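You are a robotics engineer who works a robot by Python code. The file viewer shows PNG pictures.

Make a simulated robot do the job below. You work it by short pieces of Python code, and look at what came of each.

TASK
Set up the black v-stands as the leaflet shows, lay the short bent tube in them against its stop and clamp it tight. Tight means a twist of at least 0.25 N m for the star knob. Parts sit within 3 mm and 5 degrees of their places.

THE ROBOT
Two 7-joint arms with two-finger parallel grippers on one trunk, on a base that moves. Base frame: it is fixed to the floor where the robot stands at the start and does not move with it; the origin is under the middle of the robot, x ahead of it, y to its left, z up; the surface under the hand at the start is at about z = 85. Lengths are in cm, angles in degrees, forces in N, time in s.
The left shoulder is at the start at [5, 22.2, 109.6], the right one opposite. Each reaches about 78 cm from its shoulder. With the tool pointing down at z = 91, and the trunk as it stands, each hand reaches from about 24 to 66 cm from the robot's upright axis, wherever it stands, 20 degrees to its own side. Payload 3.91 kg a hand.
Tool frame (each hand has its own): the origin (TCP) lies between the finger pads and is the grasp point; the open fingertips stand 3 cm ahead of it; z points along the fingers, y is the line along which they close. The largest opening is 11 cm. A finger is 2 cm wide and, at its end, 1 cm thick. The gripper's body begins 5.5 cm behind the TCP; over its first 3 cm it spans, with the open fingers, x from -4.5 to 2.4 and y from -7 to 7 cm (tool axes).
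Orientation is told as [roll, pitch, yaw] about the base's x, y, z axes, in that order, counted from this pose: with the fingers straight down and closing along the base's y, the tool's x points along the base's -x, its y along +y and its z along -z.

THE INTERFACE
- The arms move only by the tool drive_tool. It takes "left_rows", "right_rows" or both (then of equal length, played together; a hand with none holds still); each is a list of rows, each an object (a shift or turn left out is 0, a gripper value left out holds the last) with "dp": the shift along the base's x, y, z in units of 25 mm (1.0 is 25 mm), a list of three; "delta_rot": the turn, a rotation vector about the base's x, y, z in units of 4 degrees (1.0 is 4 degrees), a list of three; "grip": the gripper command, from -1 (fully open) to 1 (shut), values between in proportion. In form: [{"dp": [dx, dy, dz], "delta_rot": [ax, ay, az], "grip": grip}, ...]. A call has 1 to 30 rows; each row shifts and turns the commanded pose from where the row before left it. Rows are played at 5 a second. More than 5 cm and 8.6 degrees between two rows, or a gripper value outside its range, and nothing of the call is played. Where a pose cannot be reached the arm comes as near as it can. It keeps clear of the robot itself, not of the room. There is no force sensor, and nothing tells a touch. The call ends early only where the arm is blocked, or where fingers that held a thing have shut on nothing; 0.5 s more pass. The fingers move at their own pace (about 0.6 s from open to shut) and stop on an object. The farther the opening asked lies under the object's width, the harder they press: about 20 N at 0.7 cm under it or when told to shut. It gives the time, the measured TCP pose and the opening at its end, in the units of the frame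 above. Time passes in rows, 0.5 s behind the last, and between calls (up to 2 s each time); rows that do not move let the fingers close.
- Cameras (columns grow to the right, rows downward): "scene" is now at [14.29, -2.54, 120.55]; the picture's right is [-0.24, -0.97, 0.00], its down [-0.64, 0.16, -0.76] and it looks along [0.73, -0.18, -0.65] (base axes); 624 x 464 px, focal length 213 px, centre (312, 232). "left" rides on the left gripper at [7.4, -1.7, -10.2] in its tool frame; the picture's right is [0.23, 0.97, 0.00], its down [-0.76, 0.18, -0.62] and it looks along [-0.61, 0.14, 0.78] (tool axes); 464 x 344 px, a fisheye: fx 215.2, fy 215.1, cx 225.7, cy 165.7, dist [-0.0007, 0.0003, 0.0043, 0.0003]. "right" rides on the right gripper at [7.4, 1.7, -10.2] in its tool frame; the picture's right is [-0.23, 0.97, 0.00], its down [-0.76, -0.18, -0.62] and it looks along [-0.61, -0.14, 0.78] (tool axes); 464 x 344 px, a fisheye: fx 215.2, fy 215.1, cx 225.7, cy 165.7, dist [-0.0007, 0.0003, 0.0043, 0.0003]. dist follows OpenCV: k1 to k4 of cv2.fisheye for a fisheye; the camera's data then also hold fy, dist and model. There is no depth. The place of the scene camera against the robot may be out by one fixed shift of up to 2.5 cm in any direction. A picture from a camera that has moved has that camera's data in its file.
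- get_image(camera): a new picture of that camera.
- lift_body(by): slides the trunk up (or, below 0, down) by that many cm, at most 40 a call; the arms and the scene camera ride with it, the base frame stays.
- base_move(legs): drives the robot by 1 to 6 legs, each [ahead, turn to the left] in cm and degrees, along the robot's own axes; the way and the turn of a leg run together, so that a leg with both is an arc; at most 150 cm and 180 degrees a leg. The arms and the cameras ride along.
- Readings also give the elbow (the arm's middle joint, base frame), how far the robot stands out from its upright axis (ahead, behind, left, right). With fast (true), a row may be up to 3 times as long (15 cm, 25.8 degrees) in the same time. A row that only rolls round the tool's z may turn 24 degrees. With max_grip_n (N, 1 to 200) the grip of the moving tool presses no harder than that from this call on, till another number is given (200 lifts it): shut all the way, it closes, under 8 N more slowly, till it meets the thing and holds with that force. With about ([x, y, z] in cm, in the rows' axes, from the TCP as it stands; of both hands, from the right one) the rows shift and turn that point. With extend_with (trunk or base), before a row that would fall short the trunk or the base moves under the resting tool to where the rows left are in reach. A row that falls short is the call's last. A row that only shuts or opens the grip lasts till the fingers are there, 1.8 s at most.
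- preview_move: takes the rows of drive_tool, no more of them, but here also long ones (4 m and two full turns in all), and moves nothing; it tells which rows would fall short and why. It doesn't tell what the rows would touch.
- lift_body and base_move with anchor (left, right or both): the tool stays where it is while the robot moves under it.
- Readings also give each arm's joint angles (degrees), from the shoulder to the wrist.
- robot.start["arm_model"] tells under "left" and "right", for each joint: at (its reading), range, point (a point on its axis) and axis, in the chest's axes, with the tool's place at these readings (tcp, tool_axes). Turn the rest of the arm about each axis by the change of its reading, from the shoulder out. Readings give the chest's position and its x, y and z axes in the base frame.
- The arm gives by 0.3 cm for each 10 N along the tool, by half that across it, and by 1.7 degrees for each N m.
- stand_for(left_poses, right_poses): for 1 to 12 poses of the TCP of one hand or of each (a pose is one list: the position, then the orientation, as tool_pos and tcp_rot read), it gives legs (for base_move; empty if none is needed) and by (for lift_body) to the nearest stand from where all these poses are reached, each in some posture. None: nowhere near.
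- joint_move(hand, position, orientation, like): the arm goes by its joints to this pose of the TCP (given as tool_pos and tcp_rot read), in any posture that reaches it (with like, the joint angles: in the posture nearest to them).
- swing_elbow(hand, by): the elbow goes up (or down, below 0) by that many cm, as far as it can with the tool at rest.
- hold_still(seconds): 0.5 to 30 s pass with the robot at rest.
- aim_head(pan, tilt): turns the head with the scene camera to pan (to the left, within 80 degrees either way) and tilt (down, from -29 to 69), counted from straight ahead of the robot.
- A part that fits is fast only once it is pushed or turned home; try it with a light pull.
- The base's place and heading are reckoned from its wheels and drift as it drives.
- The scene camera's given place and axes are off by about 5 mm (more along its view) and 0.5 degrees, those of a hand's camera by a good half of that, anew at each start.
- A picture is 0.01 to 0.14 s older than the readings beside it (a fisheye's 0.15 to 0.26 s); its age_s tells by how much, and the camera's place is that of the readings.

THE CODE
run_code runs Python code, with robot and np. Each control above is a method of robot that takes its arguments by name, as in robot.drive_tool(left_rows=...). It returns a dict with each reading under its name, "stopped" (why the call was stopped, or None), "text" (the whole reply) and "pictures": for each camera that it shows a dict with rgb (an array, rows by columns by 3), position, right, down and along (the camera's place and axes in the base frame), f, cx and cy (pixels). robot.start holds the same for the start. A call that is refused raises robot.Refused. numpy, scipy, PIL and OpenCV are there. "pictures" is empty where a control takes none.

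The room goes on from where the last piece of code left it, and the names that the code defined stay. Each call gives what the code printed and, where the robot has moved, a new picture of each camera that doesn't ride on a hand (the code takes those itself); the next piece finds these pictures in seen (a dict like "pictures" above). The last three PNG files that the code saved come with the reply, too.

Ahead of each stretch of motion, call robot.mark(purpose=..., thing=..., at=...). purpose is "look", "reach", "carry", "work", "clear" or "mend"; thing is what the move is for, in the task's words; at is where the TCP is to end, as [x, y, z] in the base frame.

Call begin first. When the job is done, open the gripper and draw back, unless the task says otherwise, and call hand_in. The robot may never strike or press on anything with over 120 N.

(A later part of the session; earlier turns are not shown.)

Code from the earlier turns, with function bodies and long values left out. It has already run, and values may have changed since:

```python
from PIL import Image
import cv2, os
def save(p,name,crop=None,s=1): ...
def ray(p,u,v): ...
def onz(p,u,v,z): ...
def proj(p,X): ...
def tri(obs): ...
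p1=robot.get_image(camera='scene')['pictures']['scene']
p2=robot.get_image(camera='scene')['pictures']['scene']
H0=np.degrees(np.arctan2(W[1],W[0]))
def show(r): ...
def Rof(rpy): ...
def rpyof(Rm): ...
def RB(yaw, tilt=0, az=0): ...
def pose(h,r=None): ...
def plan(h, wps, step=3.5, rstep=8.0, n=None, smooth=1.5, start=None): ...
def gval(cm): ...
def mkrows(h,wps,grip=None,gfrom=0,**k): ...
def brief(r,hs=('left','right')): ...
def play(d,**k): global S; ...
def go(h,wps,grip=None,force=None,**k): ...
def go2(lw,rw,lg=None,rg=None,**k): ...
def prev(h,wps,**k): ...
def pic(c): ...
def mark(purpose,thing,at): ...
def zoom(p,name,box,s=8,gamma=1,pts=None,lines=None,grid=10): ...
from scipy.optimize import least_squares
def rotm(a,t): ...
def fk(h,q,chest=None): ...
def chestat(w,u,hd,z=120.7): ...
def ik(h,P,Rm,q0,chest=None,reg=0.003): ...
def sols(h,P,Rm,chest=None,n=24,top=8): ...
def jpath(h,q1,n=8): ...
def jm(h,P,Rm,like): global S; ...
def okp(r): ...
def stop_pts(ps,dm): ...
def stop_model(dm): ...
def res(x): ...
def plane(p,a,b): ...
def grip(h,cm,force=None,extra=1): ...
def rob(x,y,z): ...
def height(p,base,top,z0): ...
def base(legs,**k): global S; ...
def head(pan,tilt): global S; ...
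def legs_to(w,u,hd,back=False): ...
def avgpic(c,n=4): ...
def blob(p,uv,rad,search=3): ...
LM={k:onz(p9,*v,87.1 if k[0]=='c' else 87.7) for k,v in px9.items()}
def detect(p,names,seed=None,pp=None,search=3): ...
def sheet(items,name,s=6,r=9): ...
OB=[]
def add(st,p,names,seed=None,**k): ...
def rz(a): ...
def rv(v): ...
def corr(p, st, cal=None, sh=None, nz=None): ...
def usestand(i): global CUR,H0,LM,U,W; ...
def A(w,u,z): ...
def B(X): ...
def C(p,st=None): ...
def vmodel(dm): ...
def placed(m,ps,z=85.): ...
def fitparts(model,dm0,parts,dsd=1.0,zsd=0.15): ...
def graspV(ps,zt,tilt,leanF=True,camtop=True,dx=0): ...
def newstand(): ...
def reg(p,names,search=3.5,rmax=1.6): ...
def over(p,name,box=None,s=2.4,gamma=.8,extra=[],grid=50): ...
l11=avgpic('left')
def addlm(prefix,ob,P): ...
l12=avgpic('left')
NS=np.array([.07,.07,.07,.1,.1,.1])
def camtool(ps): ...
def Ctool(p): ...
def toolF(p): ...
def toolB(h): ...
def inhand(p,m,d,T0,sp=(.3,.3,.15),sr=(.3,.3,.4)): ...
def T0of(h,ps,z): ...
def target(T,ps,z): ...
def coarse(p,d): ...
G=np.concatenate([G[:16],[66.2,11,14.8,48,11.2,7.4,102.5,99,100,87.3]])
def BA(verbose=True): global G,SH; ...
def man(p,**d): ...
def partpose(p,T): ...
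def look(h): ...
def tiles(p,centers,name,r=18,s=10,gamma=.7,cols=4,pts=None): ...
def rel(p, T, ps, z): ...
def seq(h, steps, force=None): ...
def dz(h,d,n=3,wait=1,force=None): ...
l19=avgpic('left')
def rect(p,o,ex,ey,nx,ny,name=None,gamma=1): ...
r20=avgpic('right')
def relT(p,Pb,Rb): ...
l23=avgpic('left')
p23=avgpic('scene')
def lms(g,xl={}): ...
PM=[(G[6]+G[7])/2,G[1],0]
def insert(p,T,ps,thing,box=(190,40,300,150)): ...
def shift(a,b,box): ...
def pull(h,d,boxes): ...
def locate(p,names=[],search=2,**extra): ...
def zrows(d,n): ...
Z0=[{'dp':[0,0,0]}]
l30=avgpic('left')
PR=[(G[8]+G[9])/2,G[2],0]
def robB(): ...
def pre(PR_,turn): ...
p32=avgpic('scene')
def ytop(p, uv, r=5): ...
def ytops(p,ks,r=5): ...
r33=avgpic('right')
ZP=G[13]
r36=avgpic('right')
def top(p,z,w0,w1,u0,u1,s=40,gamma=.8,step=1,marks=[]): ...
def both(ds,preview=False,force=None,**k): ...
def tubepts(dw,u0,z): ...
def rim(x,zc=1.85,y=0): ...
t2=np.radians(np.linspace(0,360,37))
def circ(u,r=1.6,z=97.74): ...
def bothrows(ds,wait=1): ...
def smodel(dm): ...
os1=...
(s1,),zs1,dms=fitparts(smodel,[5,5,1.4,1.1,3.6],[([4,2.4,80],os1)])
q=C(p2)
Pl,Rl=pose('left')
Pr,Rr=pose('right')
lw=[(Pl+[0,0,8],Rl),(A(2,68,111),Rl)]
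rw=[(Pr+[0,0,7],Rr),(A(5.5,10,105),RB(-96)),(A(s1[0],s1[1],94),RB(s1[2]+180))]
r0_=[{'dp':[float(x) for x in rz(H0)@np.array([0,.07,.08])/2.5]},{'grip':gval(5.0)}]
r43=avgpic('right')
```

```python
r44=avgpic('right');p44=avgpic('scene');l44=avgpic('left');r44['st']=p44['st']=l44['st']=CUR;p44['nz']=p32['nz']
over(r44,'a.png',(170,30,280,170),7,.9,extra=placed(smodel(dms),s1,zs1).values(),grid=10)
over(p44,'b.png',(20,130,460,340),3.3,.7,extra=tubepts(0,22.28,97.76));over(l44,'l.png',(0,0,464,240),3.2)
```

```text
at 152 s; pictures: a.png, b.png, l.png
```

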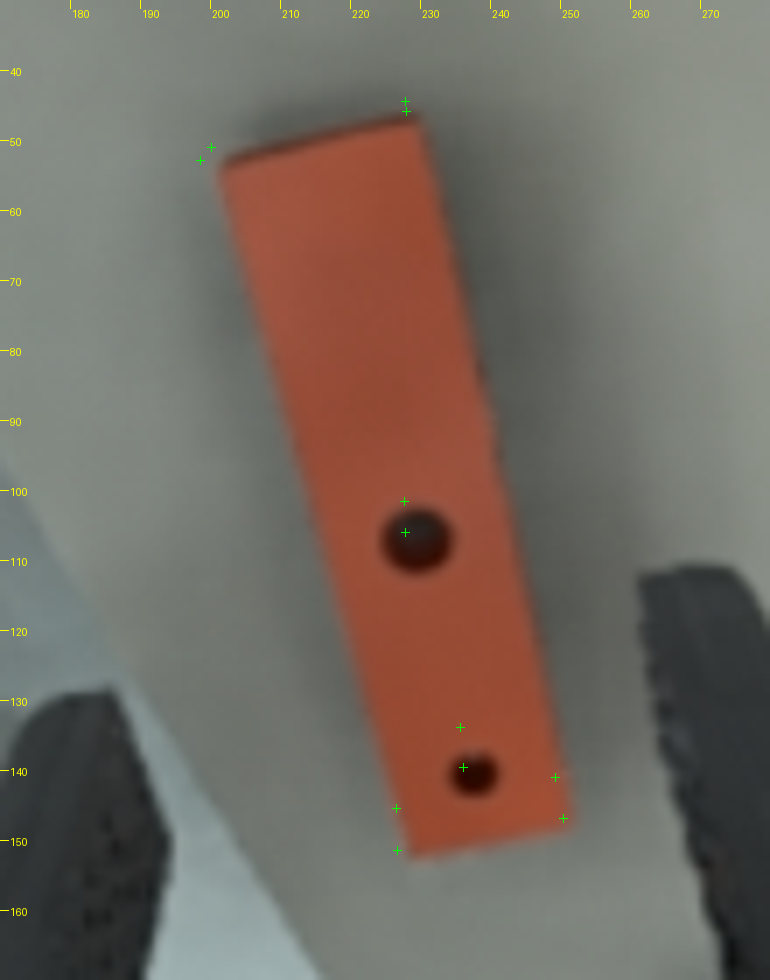

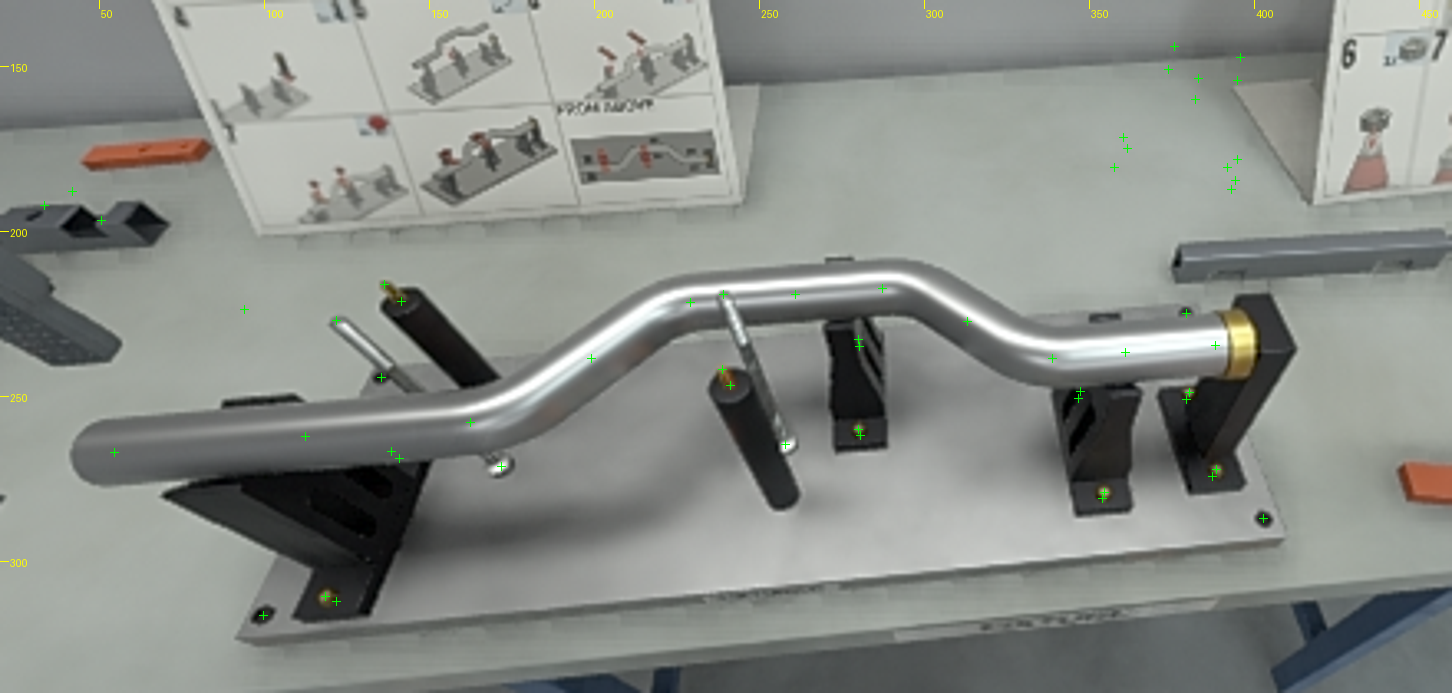

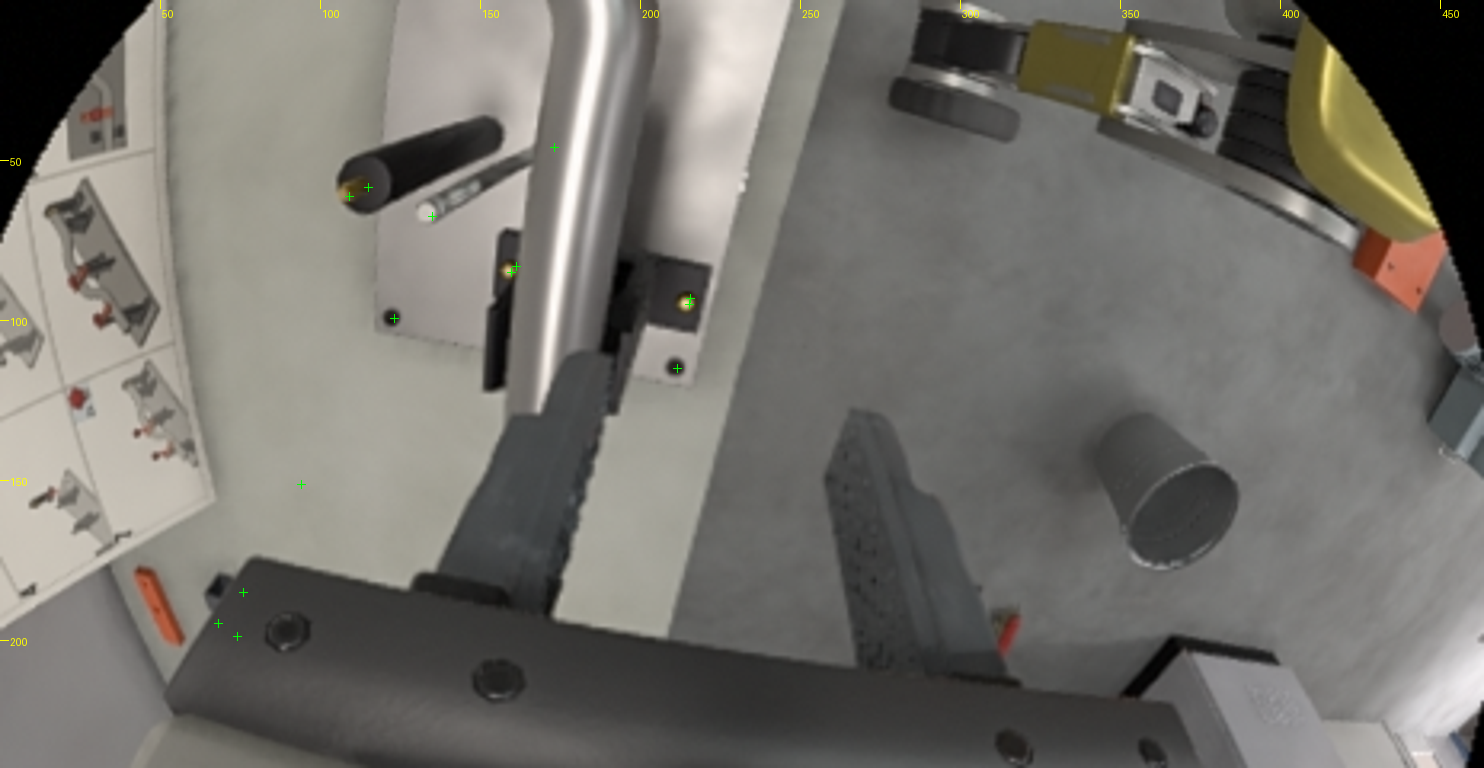

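```python
def locpts(p,P,d):
    p['st']=CUR;X=np.array([P[k] for k in d]);uv=np.array(list(d.values()))
    s=least_squares(lambda n:np.concatenate([((proj(corr(p,CUR,nz=n),X)-uv)/.45).ravel(),n/(NS*1.5)]),np.zeros(6));p['nz']=s.x;print('nz',s.x,(s.fun[:-6]*.45).round(1))
d44=dict(nL1=(200.6,54.3),nR1=(230.2,47.2),hL1=(228.3,153),hR1=(252.2,148.2),c=(229.7,107.1),e=(237.6,140.5))
locpts(r44,placed(smodel(dms),s1,zs1),d44);os1.append((r44,d44))
(s1,),zs1,dms=fitparts(smodel,dms,[(s1,os1)])
Pg,Rg=relT(r44,A(s1[0],s1[1],88.37),RB(s1[2]+180));print(B(Pg))
go('right',[(Pg,Rg)],step=1.6)
grip('right',0)
r45=avgpic('right');r45['st']=CUR
over(r45,'a.png',(180,50,280,195),7,.9,extra=placed(smodel(dms),s1,zs1).values(),grid=10)
TA_0=T0of('right',s1,zs1);print(TA_0)
```

```text
nz [-0.13 -0.08 -0.02  0.07 -0.07 -0.04] [-0.  -0.1 -0.2 -0.1  0.  -0.4 -0.2 -0.1  0.   0.2  0.2  0.2]
poses [[ 4.12  2.08 78.73]] z 85.09 dm [5.18 4.76 1.21 1.1  3.57] 
res px [ 0.   0.4 -0.1  0.2 -0.2  0.  -0.2  0.2  0.   0.3  0.1  0.1  0.1 -0.1 -0.   0.1  0.   0.   0.   0.1  0.1  0.1  1.3  0.2  0.2  0.2 -0.4  0.2 -0.
 -0.3 -0.4 -0.3 -0.2  0.  -0.1  0.2 -0.3 -0.1 -0.3  0.1  0.1  0.1  0.   0.5  0.1  0.  -0.2  0.4  0.1  0.3  0.   0.1  0.1  0.1 -0.   0.  -0.  -0.1
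 -0.1 -0.   0.  -0.3 -0.2  0.  -0.   0.1  0.2  0.1]
[ 4.22  2.05 88.38]
t 153.2 stopped: None
  right B [ 4.26  1.88 88.33] rot [0.0, -0.2, -125.0] yawB -101.6 open 4.96 q [74.1, 93.4, -102.9, 123.3, -106.2, 65.9, -40.8] elbB [-17.82 -12.66 119.7 ]
t 154.0 stopped: None
  right B [ 4.26  1.87 88.34] rot [0.0, -0.2, -125.0] yawB -101.6 open 2.36 q [74.2, 93.4, -102.9, 123.3, -106.2, 65.9, -40.9] elbB [-17.82 -12.66 119.7 ]
(array([ 0.19, -0.19,  3.25]), array([[ 1.  , -0.01, -0.  ],
       [-0.01, -1.  ,  0.  ],
       [-0.  ,  0.  , -1.  ]]))
at 154 s; pictures: scene, a.png
```

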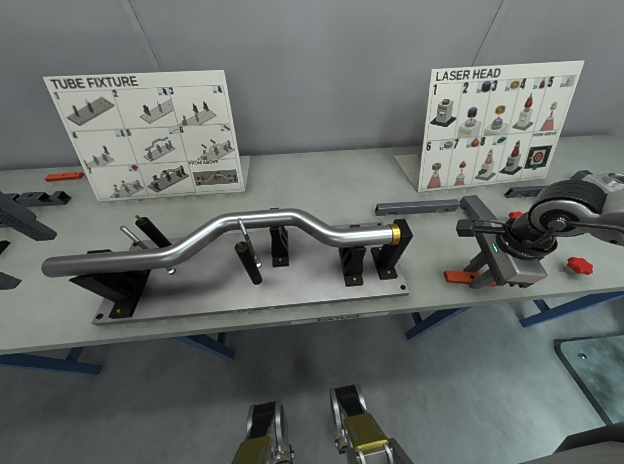

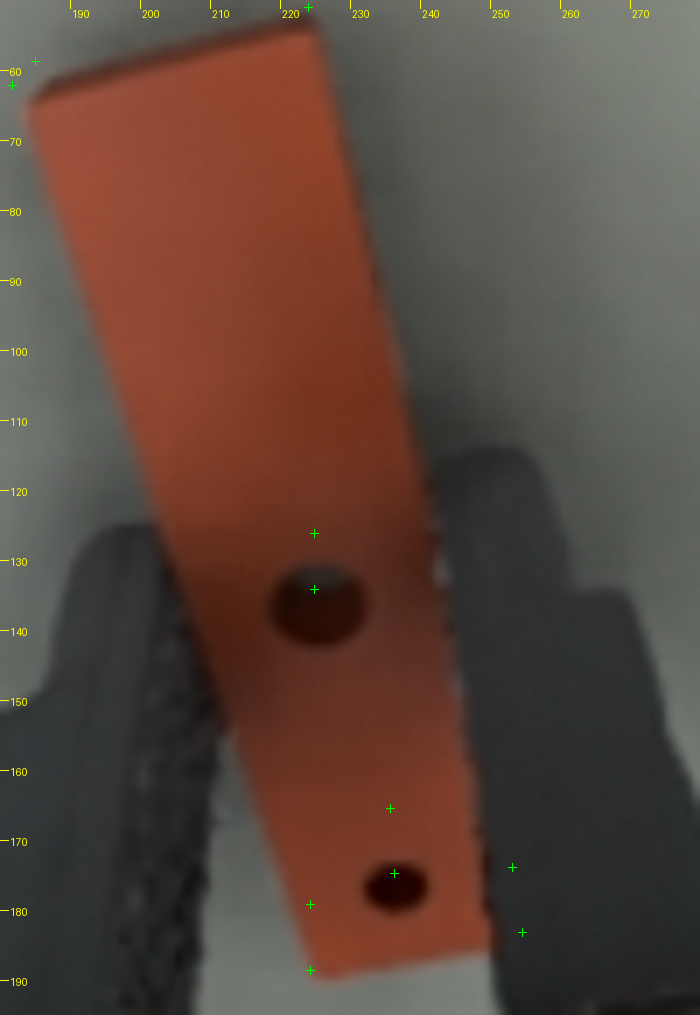

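```python
dms[4]=3.6;dms[2]=1.2;ms=smodel(dms)
d45=dict(nL1=(183.2,65.2),nR1=(225.5,54.3),hL1=(224.8,190.3),c=(225.4,136.5),e=(236.5,176.6))
TA=inhand(r45,ms,d45,TA_0);print(TA)
SM=[LM['studM'][0],LM['studM'][1],0];ZS=G[22];ZB=G[23];print(SM,ZS,ZB)
P,Rm=pose('right')
wps=[(P+[0,0,8],Rm),target(TA,[6,9,60],103),target(TA,[10,30,15],105),target(TA,[SM[0],41,0],104.2),target(TA,[SM[0],SM[1]-3.2,0],ZS+1.2)]
if okp(prev('right',wps,step=3)):
    mark('carry','orange strap',target(TA,SM,ZB)[0])
    go('right',wps,step=3)
```

```text
inhand corr [-0.16 -0.13  0.01  0.04 -0.02 -0.24] res [ 0.1 -0.1 -0.3  0.  -0.1 -0.2  0.2  0.1  0.1  0.2]
(array([ 0.03, -0.06,  3.24]), array([[ 1., -0., -0.],
       [-0., -1.,  0.],
       [-0., -0., -1.]]))
[np.float64(11.195375998541774), np.float64(47.8299350783088), 0] 102.15720742202859 99.4288546371535
21 every row is in reach
t 158.7 stopped: None
  right B [ 11.14  44.53 106.57] rot [0.0, -0.4, 156.5] yawB 179.9 open 2.36 q [100.3, 11.1, -91.1, 97.0, -79.4, 89.7, 90.0] elbB [  9.4   15.89 125.39]
at 159 s; pictures: scene
```

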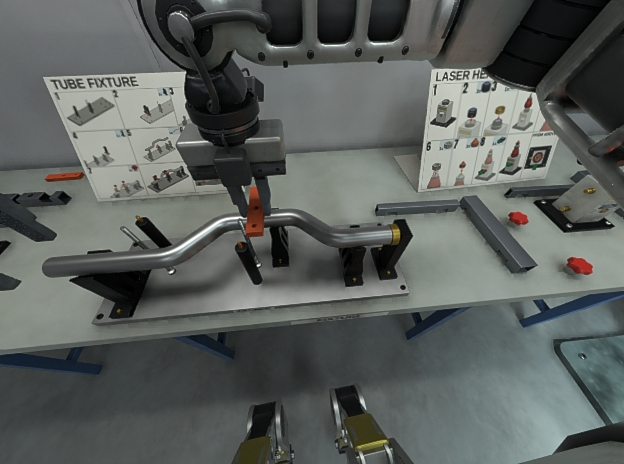

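```python
r46=avgpic('right');r46['st']=CUR
over(r46,'r.png',(0,0,464,240),3.2)
q=C(r46);ks=['studM','pinM','studL','postL','Mbt','Rbt','Sbt','nutL']
tiles(r46,[proj(q,LM[k]) for k in ks],'a.png',pts=[proj(q,v) for v in LM.values()]);print(shift(r45,r46,(215,125,237,148)),shift(r45,r46,(228,168,245,185)))
```

```text
[0.1 2.3] [ 0.25 -0.29]
at 159 s; pictures: r.png, a.png
```

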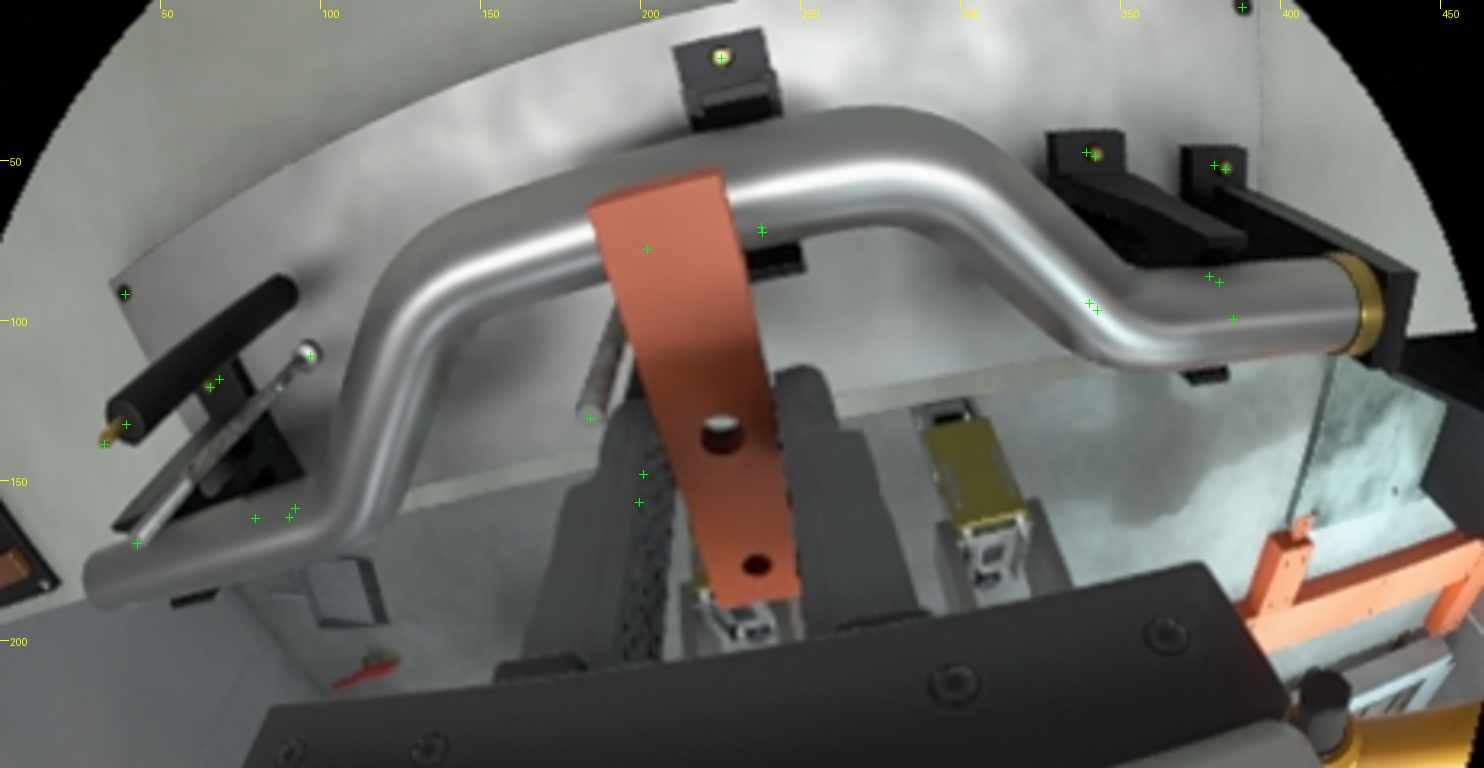

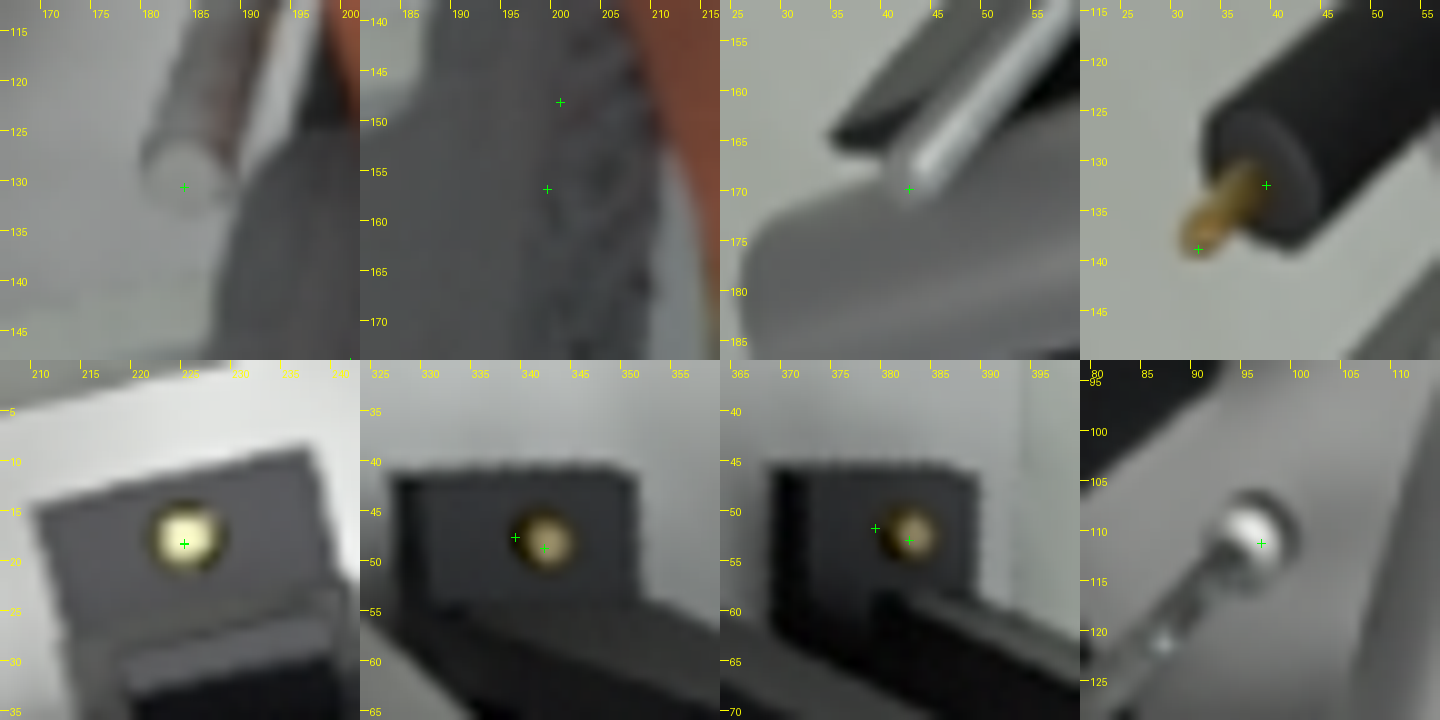

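```python
man(r46,studM=(184.5,129.8),postL=(38.8,131.7),pinL=(32.7,138),nutL=(96.2,110.9),**ytops(r46,['Mbt','Rbt','Sbt']));BA(False)
q=C(r46);print({k:(v-proj(q,LM[k])).round(1).tolist() for k,v in OB[-1][2].items()})
TA=inhand(r45,ms,d45,TA_0);SM=[LM['studM'][0],LM['studM'][1],0];ZS=G[22];ZB=G[23];print(SM,ZS,ZB,partpose(r46,TA))
go('right',[rel(r46,TA,[SM[0],SM[1]-.6,0],ZS+.9),rel(r46,TA,SM,ZS+.6)],step=1.2,smooth=.2)
```

```text
{'Mbt': [0.3, -0.7], 'Rbt': [0.5, -0.4], 'Sbt': [0.6, -0.6]}
stand [ 41.82 -17.4  -23.44] rms [0.29, 0.37, 0.4, 0.22, 0.85, 0.59, 0.61, 0.47] nz [-0.    0.    0.04 -0.01  0.01 -0.03]
{'studM': [0.0, 0.0], 'postL': [-0.3, -0.1], 'pinL': [0.4, -0.1], 'nutL': [-0.6, 0.0], 'Mbt': [0.1, 0.1], 'Rbt': [0.1, 0.1], 'Sbt': [0.2, -0.2]}
inhand corr [-0.2  -0.11 -0.03  0.03 -0.03 -0.23] res [ 0.1 -0.1 -0.3 -0.  -0.1 -0.2  0.2  0.1  0.1  0.2]
[np.float64(11.195826483516147), np.float64(47.83172640335259), 0] 102.12323818533015 99.39916355997026 (array([ 11.18,  44.6 , 103.3 ]), array([-0.09,  0.19,  0.13]))
t 160.0 stopped: None
  right B [ 11.01  47.85 105.94] rot [0.0, -0.4, 156.6] yawB 180.0 open 2.36 q [99.7, 5.0, -91.5, 91.3, -80.0, 89.3, 90.2] elbB [  9.61  19.   124.93]
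at 160 s; pictures: scene
```

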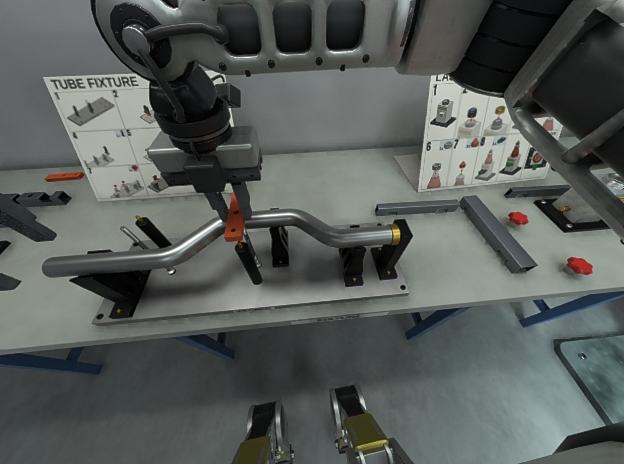

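```python
def track(pa,pb,ks,r=7):
    # carry landmark pixels of a registered picture over to a new one
    pb['st']=CUR;qa,qb=C(pa),C(pb);out={}
    for k in ks:
        a_=proj(qa,LM[k]);b_=proj(qb,LM[k]);Rr=r+4
        Ta=cv2.getRectSubPix(pa['rgb'].astype(np.float32),(2*r+1,2*r+1),tuple(map(float,a_-.5)));Tb=cv2.getRectSubPix(pb['rgb'].astype(np.float32),(2*Rr+1,2*Rr+1),tuple(map(float,b_-.5)))
        up=lambda x:cv2.resize(x,None,fx=8,fy=8,interpolation=cv2.INTER_CUBIC)
        m=cv2.matchTemplate(up(Tb),up(Ta),cv2.TM_CCOEFF_NORMED);_,mx,_,loc=cv2.minMaxLoc(m)
        if mx>.8: out[k]=b_+np.array(loc)/8-4
    return out
r47=avgpic('right');locate(r47,**track(r46,r47,['Mbt','Rbt','Sbt','postL','nutL','pinL']));print(partpose(r47,TA),SM)
p47=avgpic('scene');p47['st']=CUR;p47['nz']=p32['nz'];Pq,eq=partpose(r47,TA);PP=placed(ms,[Pq[0],Pq[1],eq[2]],Pq[2])
over(r47,'a.png',(175,45,285,195),6,.8,extra=PP.values(),grid=10);over(p47,'b.png',(205,180,275,265),11,.8,extra=PP.values(),grid=10)
```

```text
nz [ 0.06 -0.05 -0.23  0.06  0.06  0.08] {'Mbt': [-0.2, -0.0], 'Rbt': [0.0, 0.0], 'Sbt': [-0.4, 0.1], 'postL': [-0.3, 0.4], 'nutL': [0.4, -0.3], 'pinL': [0.2, -0.1]}
(array([ 11.19,  47.68, 102.8 ]), array([-0.17,  0.22,  0.17])) [np.float64(11.195826483516147), np.float64(47.83172640335259), 0]
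at 160 s; pictures: a.png, b.png
```

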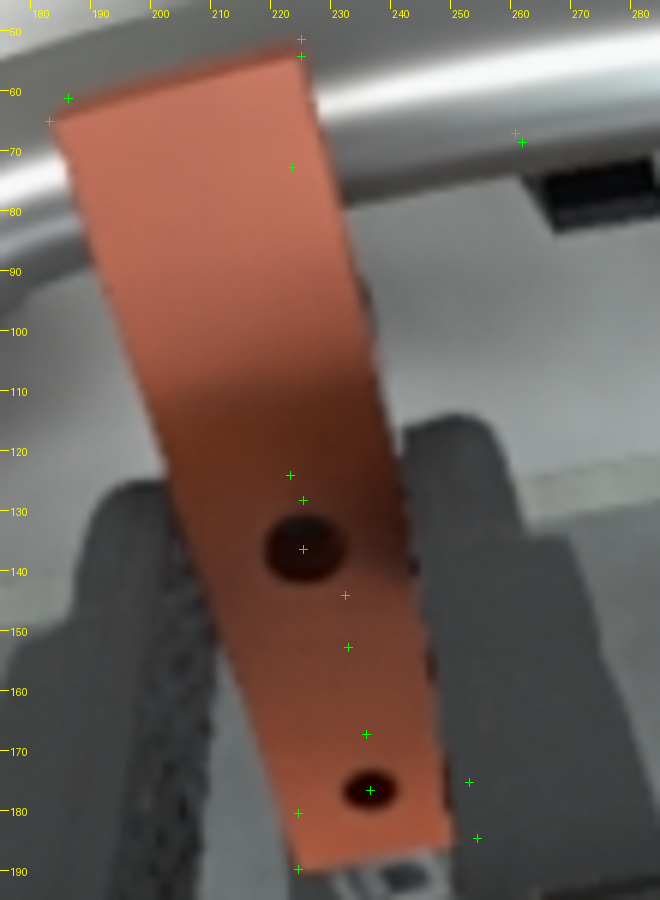

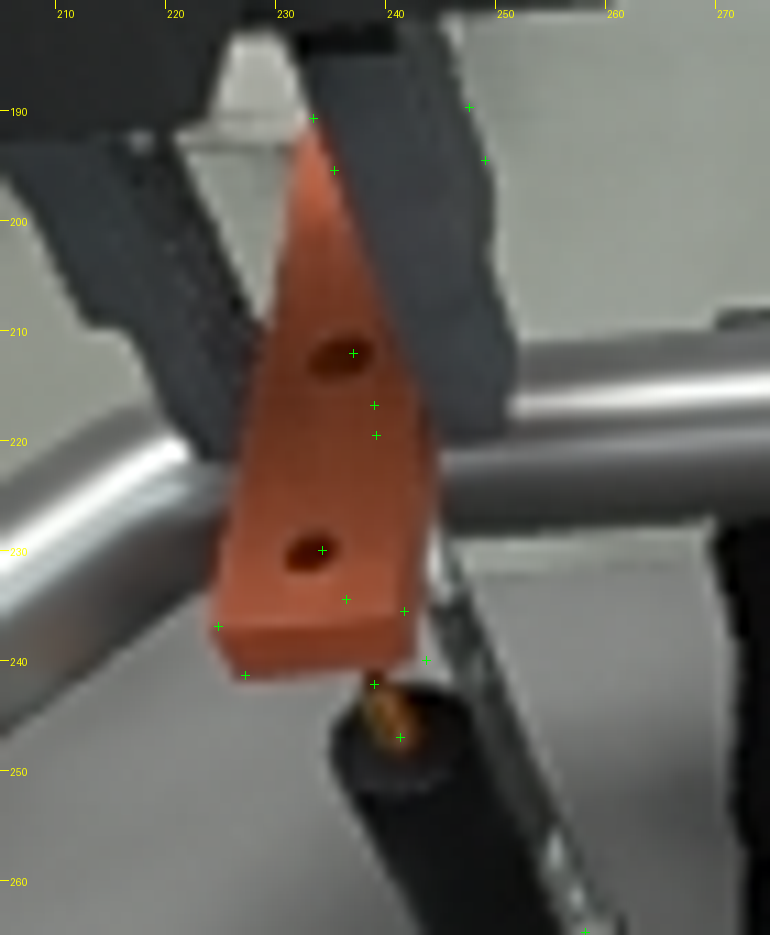

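```python
SMc=[SM[0],SM[1]-.04,0]
g=rel(r47,TA,SMc,ZB+1.7)
seq('right',[(*rel(r47,TA,SMc,ZS+.4),2),(*g,4)]);print('short',pose('right')[0][2]-g[0][2])
r48=avgpic('right');p48=avgpic('scene');p48['st']=CUR;p48['nz']=p32['nz']
locate(r48,**track(r47,r48,['Mbt','Rbt','Sbt','postL','nutL','pinL']));Pq,eq=partpose(r48,TA);print(Pq,eq);PP=placed(ms,[Pq[0],Pq[1],eq[2]],Pq[2])
over(r48,'a.png',(175,45,285,195),6,.8,extra=PP.values(),grid=10);over(p48,'b.png',(205,180,275,265),11,.8,extra=PP.values(),grid=10)
```

```text
t 161.5 stopped: None
  right B [ 11.11  47.86 104.29] rot [0.0, 0.1, 156.0] yawB 179.4 open 2.36 q [98.2, 4.9, -93.1, 91.8, -82.0, 87.4, 91.2] elbB [  9.33  19.05 124.45]
short 0.04956913500321036
nz [-0.09 -0.01 -0.22  0.06 -0.09 -0.04] {'Mbt': [0.0, 0.1], 'Rbt': [0.1, -0.0], 'Sbt': [-0.2, 0.1], 'postL': [0.0, 0.3], 'nutL': [-0.1, 0.0], 'pinL': [0.3, -0.3]}
[ 11.23  47.94 101.15] [ 0.03 -0.3  -0.4 ]
at 162 s; pictures: scene, a.png, b.png
```

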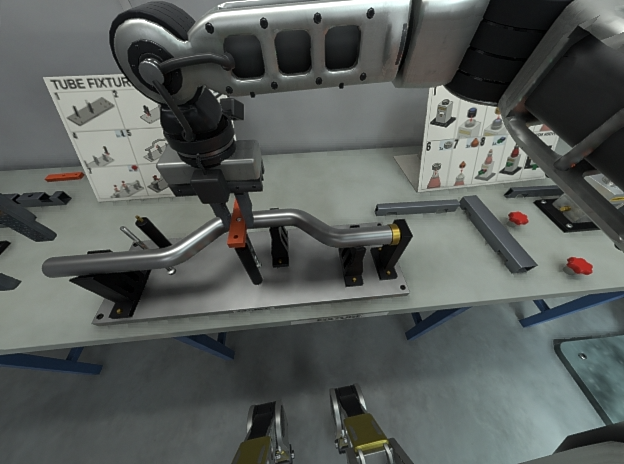

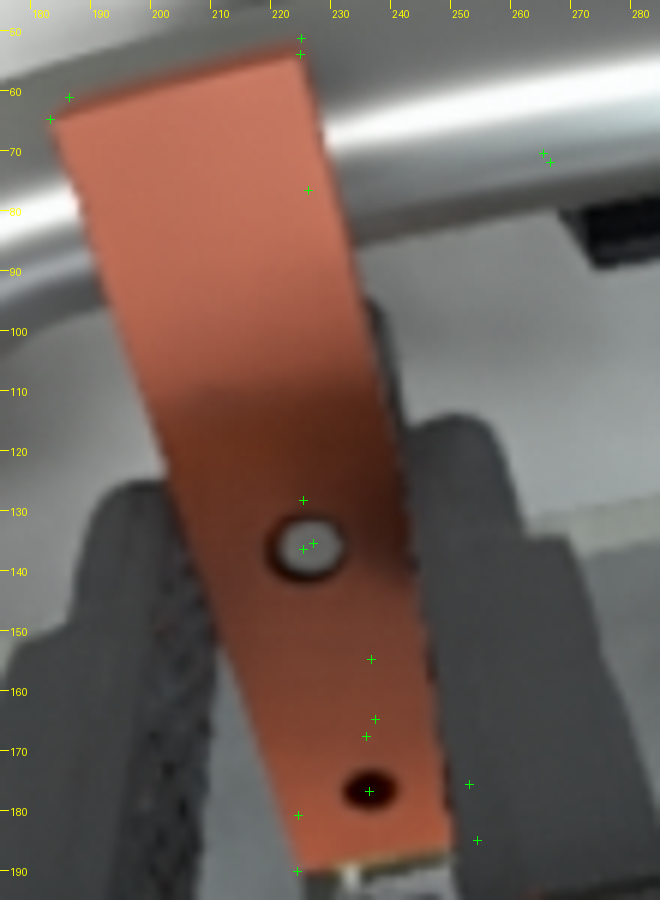

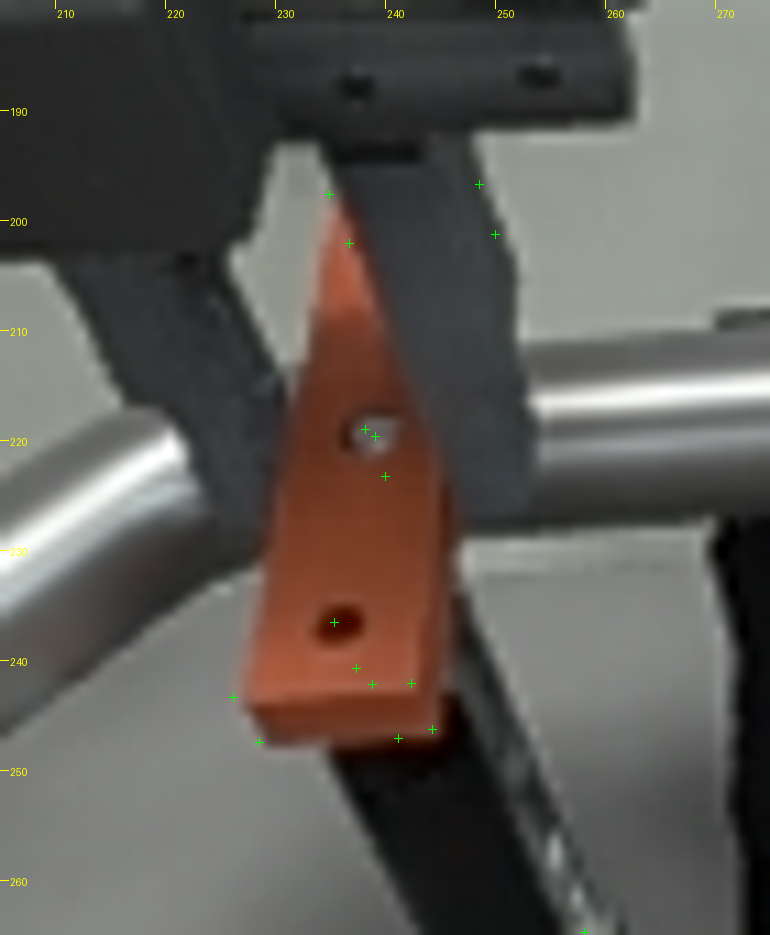

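```python
def drow(dw,du,dz_,yaw=0): return {'dp':[float(x) for x in rz(H0)@np.array([dw,du,dz_])/2.5],'delta_rot':[0,0,yaw/4]}
play({'right':[drow(-.02,-.08,-.1,.3),drow(0,0,-.3),drow(0,0,-.4),drow(0,0,-.4),drow(0,0,-.3)]+Z0})
z=pose('right')[0][2];a=pic('right');ims=[a]
if z<103.0:
    mark('work','orange strap',pose('right')[0]-[0,0,.25]);dz('right',-.6,3,1);ims.append(avgpic('right'))
Image.fromarray(np.hstack([np.array(zoom(l,None,(175,45,285,195),6,.8)) for l in ims])).save('a.png')
p49=avgpic('scene');p49['st']=CUR;p49['nz']=p32['nz'];over(p49,'b.png',(205,180,275,265),11,.8,extra=placed(ms,SM,ZB).values(),grid=10)
```

```text
t 162.8 stopped: None
  right B [ 11.12  47.8  102.94] rot [0.1, 0.0, 156.7] yawB 180.1 open 2.36 q [96.8, 4.9, -94.3, 92.1, -83.3, 86.1, 90.9] elbB [  9.67  19.01 123.27]
t 163.7 stopped: None
  right B [ 11.12  47.8  102.92] rot [0.1, 0.1, 156.7] yawB 180.1 open 2.36 q [96.7, 4.8, -94.3, 92.0, -83.5, 86.1, 90.8] elbB [  9.73  19.23 123.42]
at 164 s; pictures: scene, a.png, b.png
```

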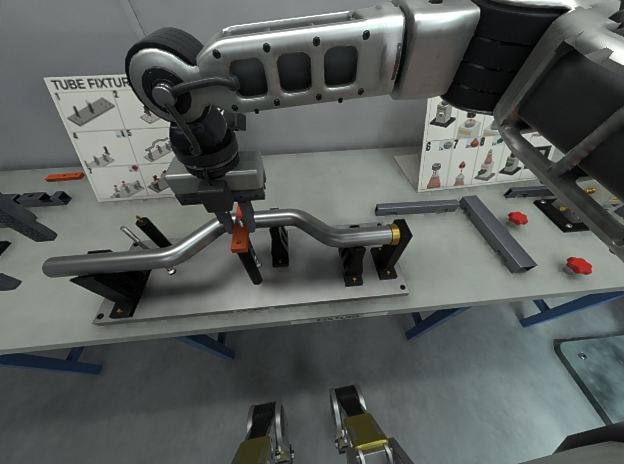

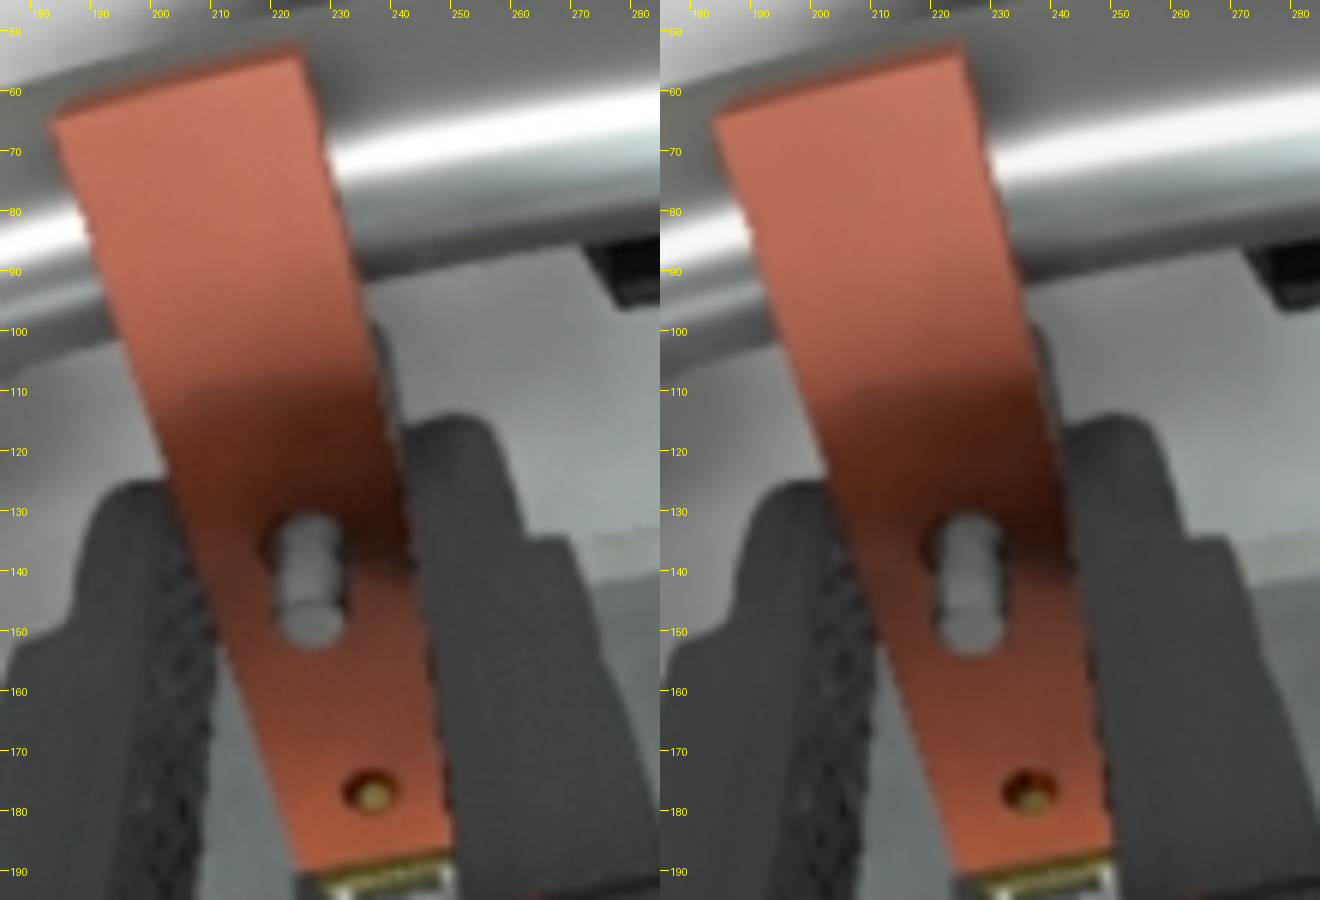

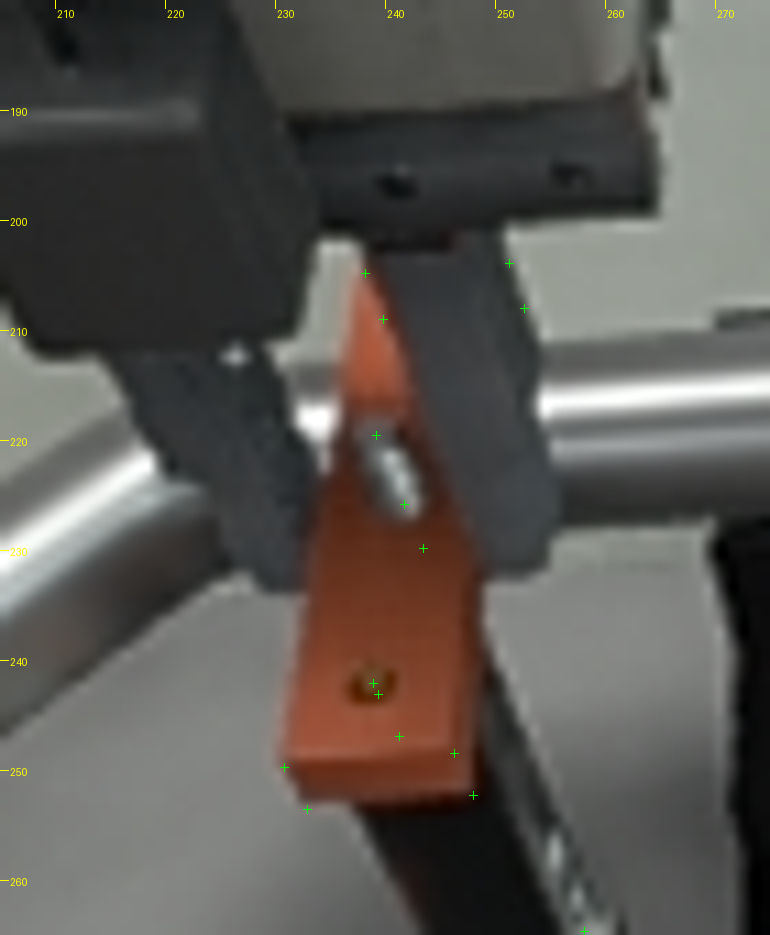

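```python
r49=ims[-1];locate(r49,**track(r48,r49,['Mbt','Rbt','Sbt','postL','nutL','pinL']),studM=(226.8,150),pinM=(237,178));print(partpose(r49,TA))
def rimlines(p,u,r,z,w=8.8): return proj(C(p),np.stack([w+r*np.sin(t2),np.full_like(t2,u),z+r*np.cos(t2)],1))
zc=ZP+10.8
def edges(p,w,z,u0,u1,r=1.685):
    q=C(p);o=q['position'];d=np.array([w-o[0],z-o[2]]);D=np.linalg.norm(d);d/=D;n=np.array([-d[1],d[0]]);out=[]
    for s_ in(1,-1):
        t=np.array([w,z])+r*(s_*n*np.sqrt(1-(r/D)**2)-d*r/D);out.append(proj(q,np.array([[t[0],u,t[1]] for u in np.linspace(u0,u1,8)])))
    return out
i1=zoom(r46,None,(365,65,455,130),9,.7,lines=[rimlines(r46,22.28,1.685,zc)]+edges(r46,8.8,zc,23,27))
i2=zoom(p44,None,(335,205,425,270),9,.7,lines=[rimlines(p44,22.28,1.685,zc)]+edges(p44,8.8,zc,23,26))
i3=zoom(p44,None,(215,195,305,260),9,.7,lines=edges(p44,14.8,zc,40,45))
i4=zoom(p44,None,(35,235,125,300),9,.7,lines=edges(p44,7.8,zc,73,77))
Image.fromarray(np.vstack([np.hstack([i1,i2]),np.hstack([i3,i4])])).save('a.png')
q=C(l12);X=onz(q,389.3,135.8,ZP);print(X)
zoom(l12,'b.png',(370,115,420,160),16,.7,pts=[proj(q,X-[0,0,t]) for t in(0,1.6,1.8,2.0,2.2)])
```

```text
nz [-0.    0.02 -0.03 -0.2  -0.08  0.04] {'Mbt': [0.1, -0.2], 'Rbt': [0.3, -0.4], 'Sbt': [-0.2, -0.1], 'postL': [0.0, 0.2], 'nutL': [-0.4, -0.0], 'pinL': [0.5, -0.3], 'studM': [0.2, 0.7], 'pinM': [-0.4, -0.3]}
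(array([11.2 , 47.89, 99.52]), array([ 0.08, -0.25,  0.14]))
[21.09 16.65 86.94]
at 164 s; pictures: a.png, b.png
```

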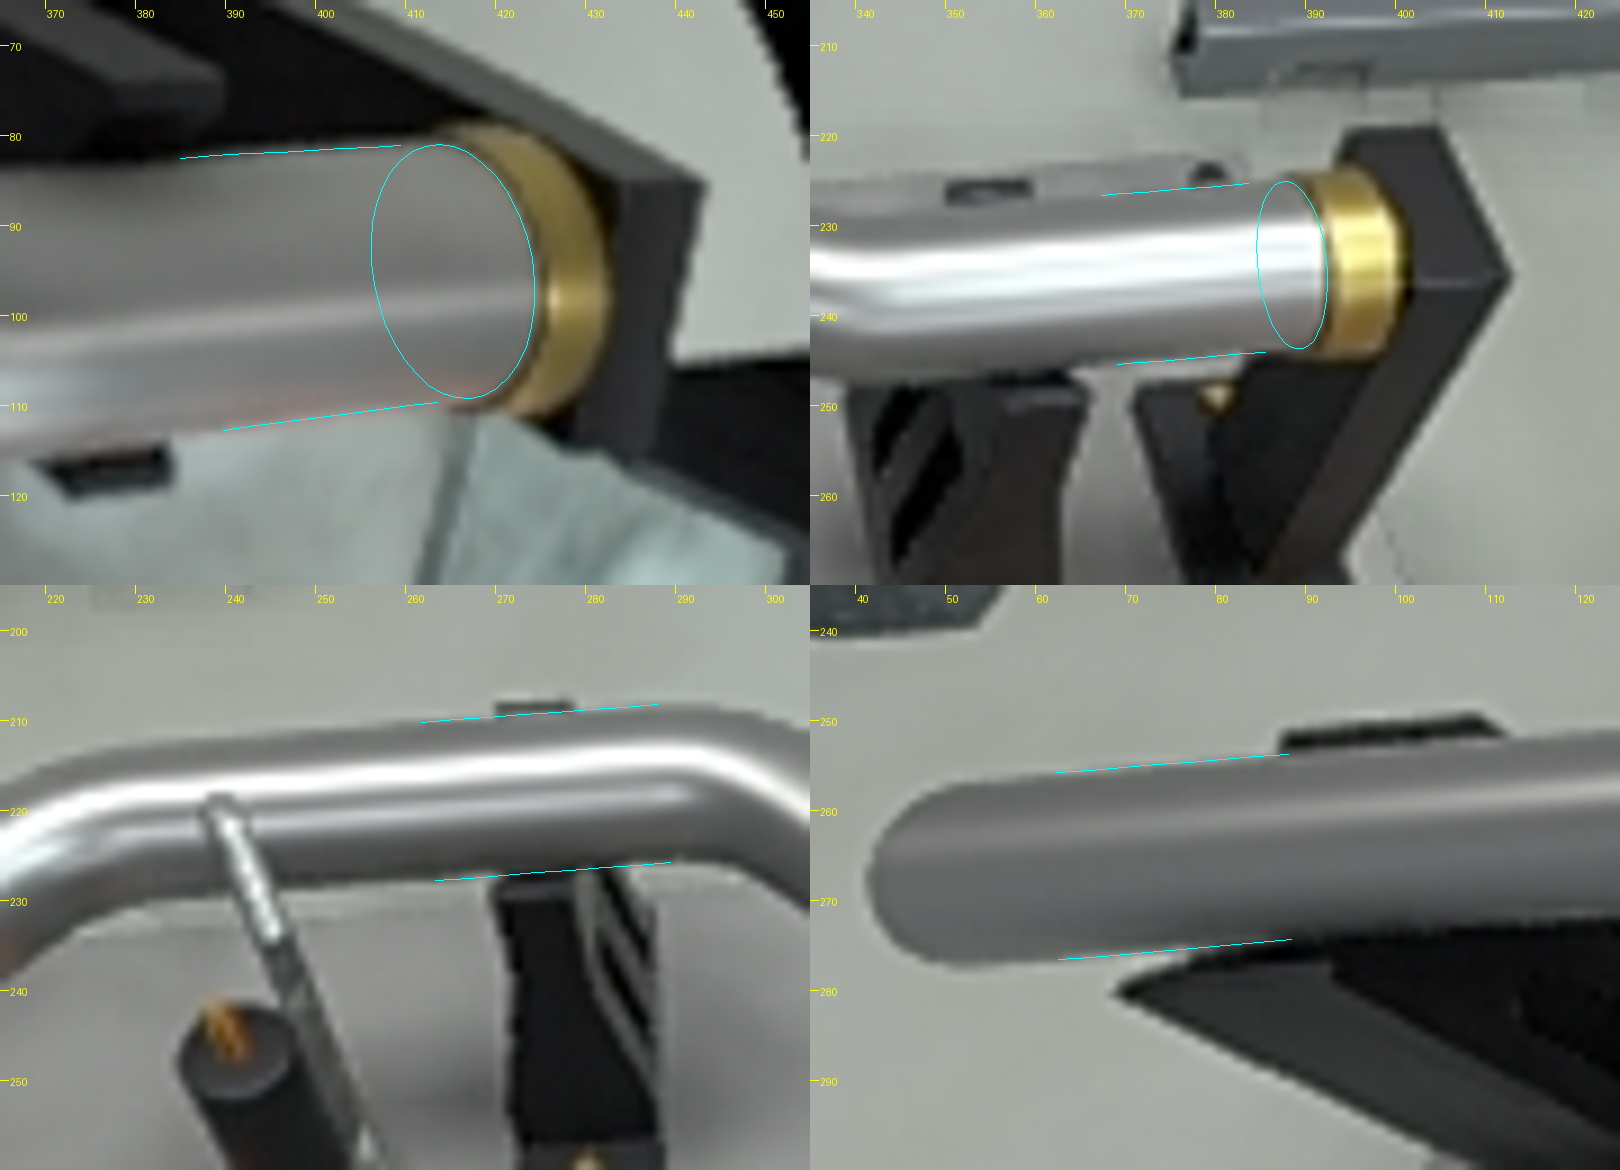

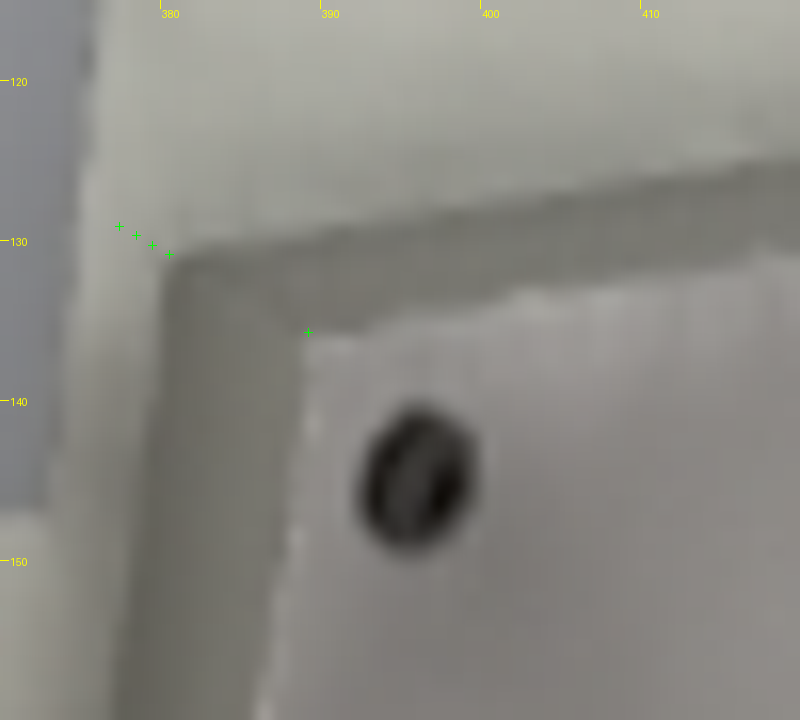

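```python
mv=vmodel([4.6,1.8,1.0,2.78,.9,10.8,8.42,3.7])
def footlines(p,ps,z,m):
    P=placed(m,ps,z);q=C(p);L_=[proj(q,np.array([P['f'+k+t] for k in('NL','NR','FR','FL','NL')])) for t in '01'];return L_
ims_=[]
for p,ps in((l30,PM),(r33,PM),(r36,PR),(r46,PR),(p44,PR),(p44,PM)):
    L_=footlines(p,ps,ZP,mv);c=np.vstack(L_).mean(0)
    if p is r36: c=np.array([80,108])
    if p is r46: c=np.array([340,52])
    if p is l30: c=np.array([102,70])
    if p is r33: c=np.array([395,135])
    r_=24;box=(int(c[0])-r_,int(c[1])-r_,int(c[0])+r_,int(c[1])+r_)
    ims_.append(np.array(zoom(p,None,box,11,.55,pts=list(np.vstack(L_)),grid=5)))
Image.fromarray(np.vstack([np.hstack(ims_[:3]),np.hstack(ims_[3:])])).save('a.png')
ims_=[]
for p,X in((l30,[21.05,16.6]),(l23,[21.05,16.6]),(l11,[21.05,16.6]),(l12,[21.05,16.6]),(p2,[1.6,16.6]),(p1,[1.6,16.6]),(l19,[21.05,78.5]),(r20,[1.6,16.6])):
    pts=[proj(C(p),[X[0],X[1],ZP-t]) for t in(0,1.6,2.0)];c=pts[0]*.5+pts[1]*.5;r_=12;box=(int(c[0])-r_,int(c[1])-r_,int(c[0])+r_,int(c[1])+r_)
    ims_.append(np.array(zoom(p,None,box,16,.9,pts=pts,grid=5)))
Image.fromarray(np.vstack([np.hstack(ims_[:4]),np.hstack(ims_[4:])])).save('b.png')
```

```text
at 164 s; pictures: a.png, b.png
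```

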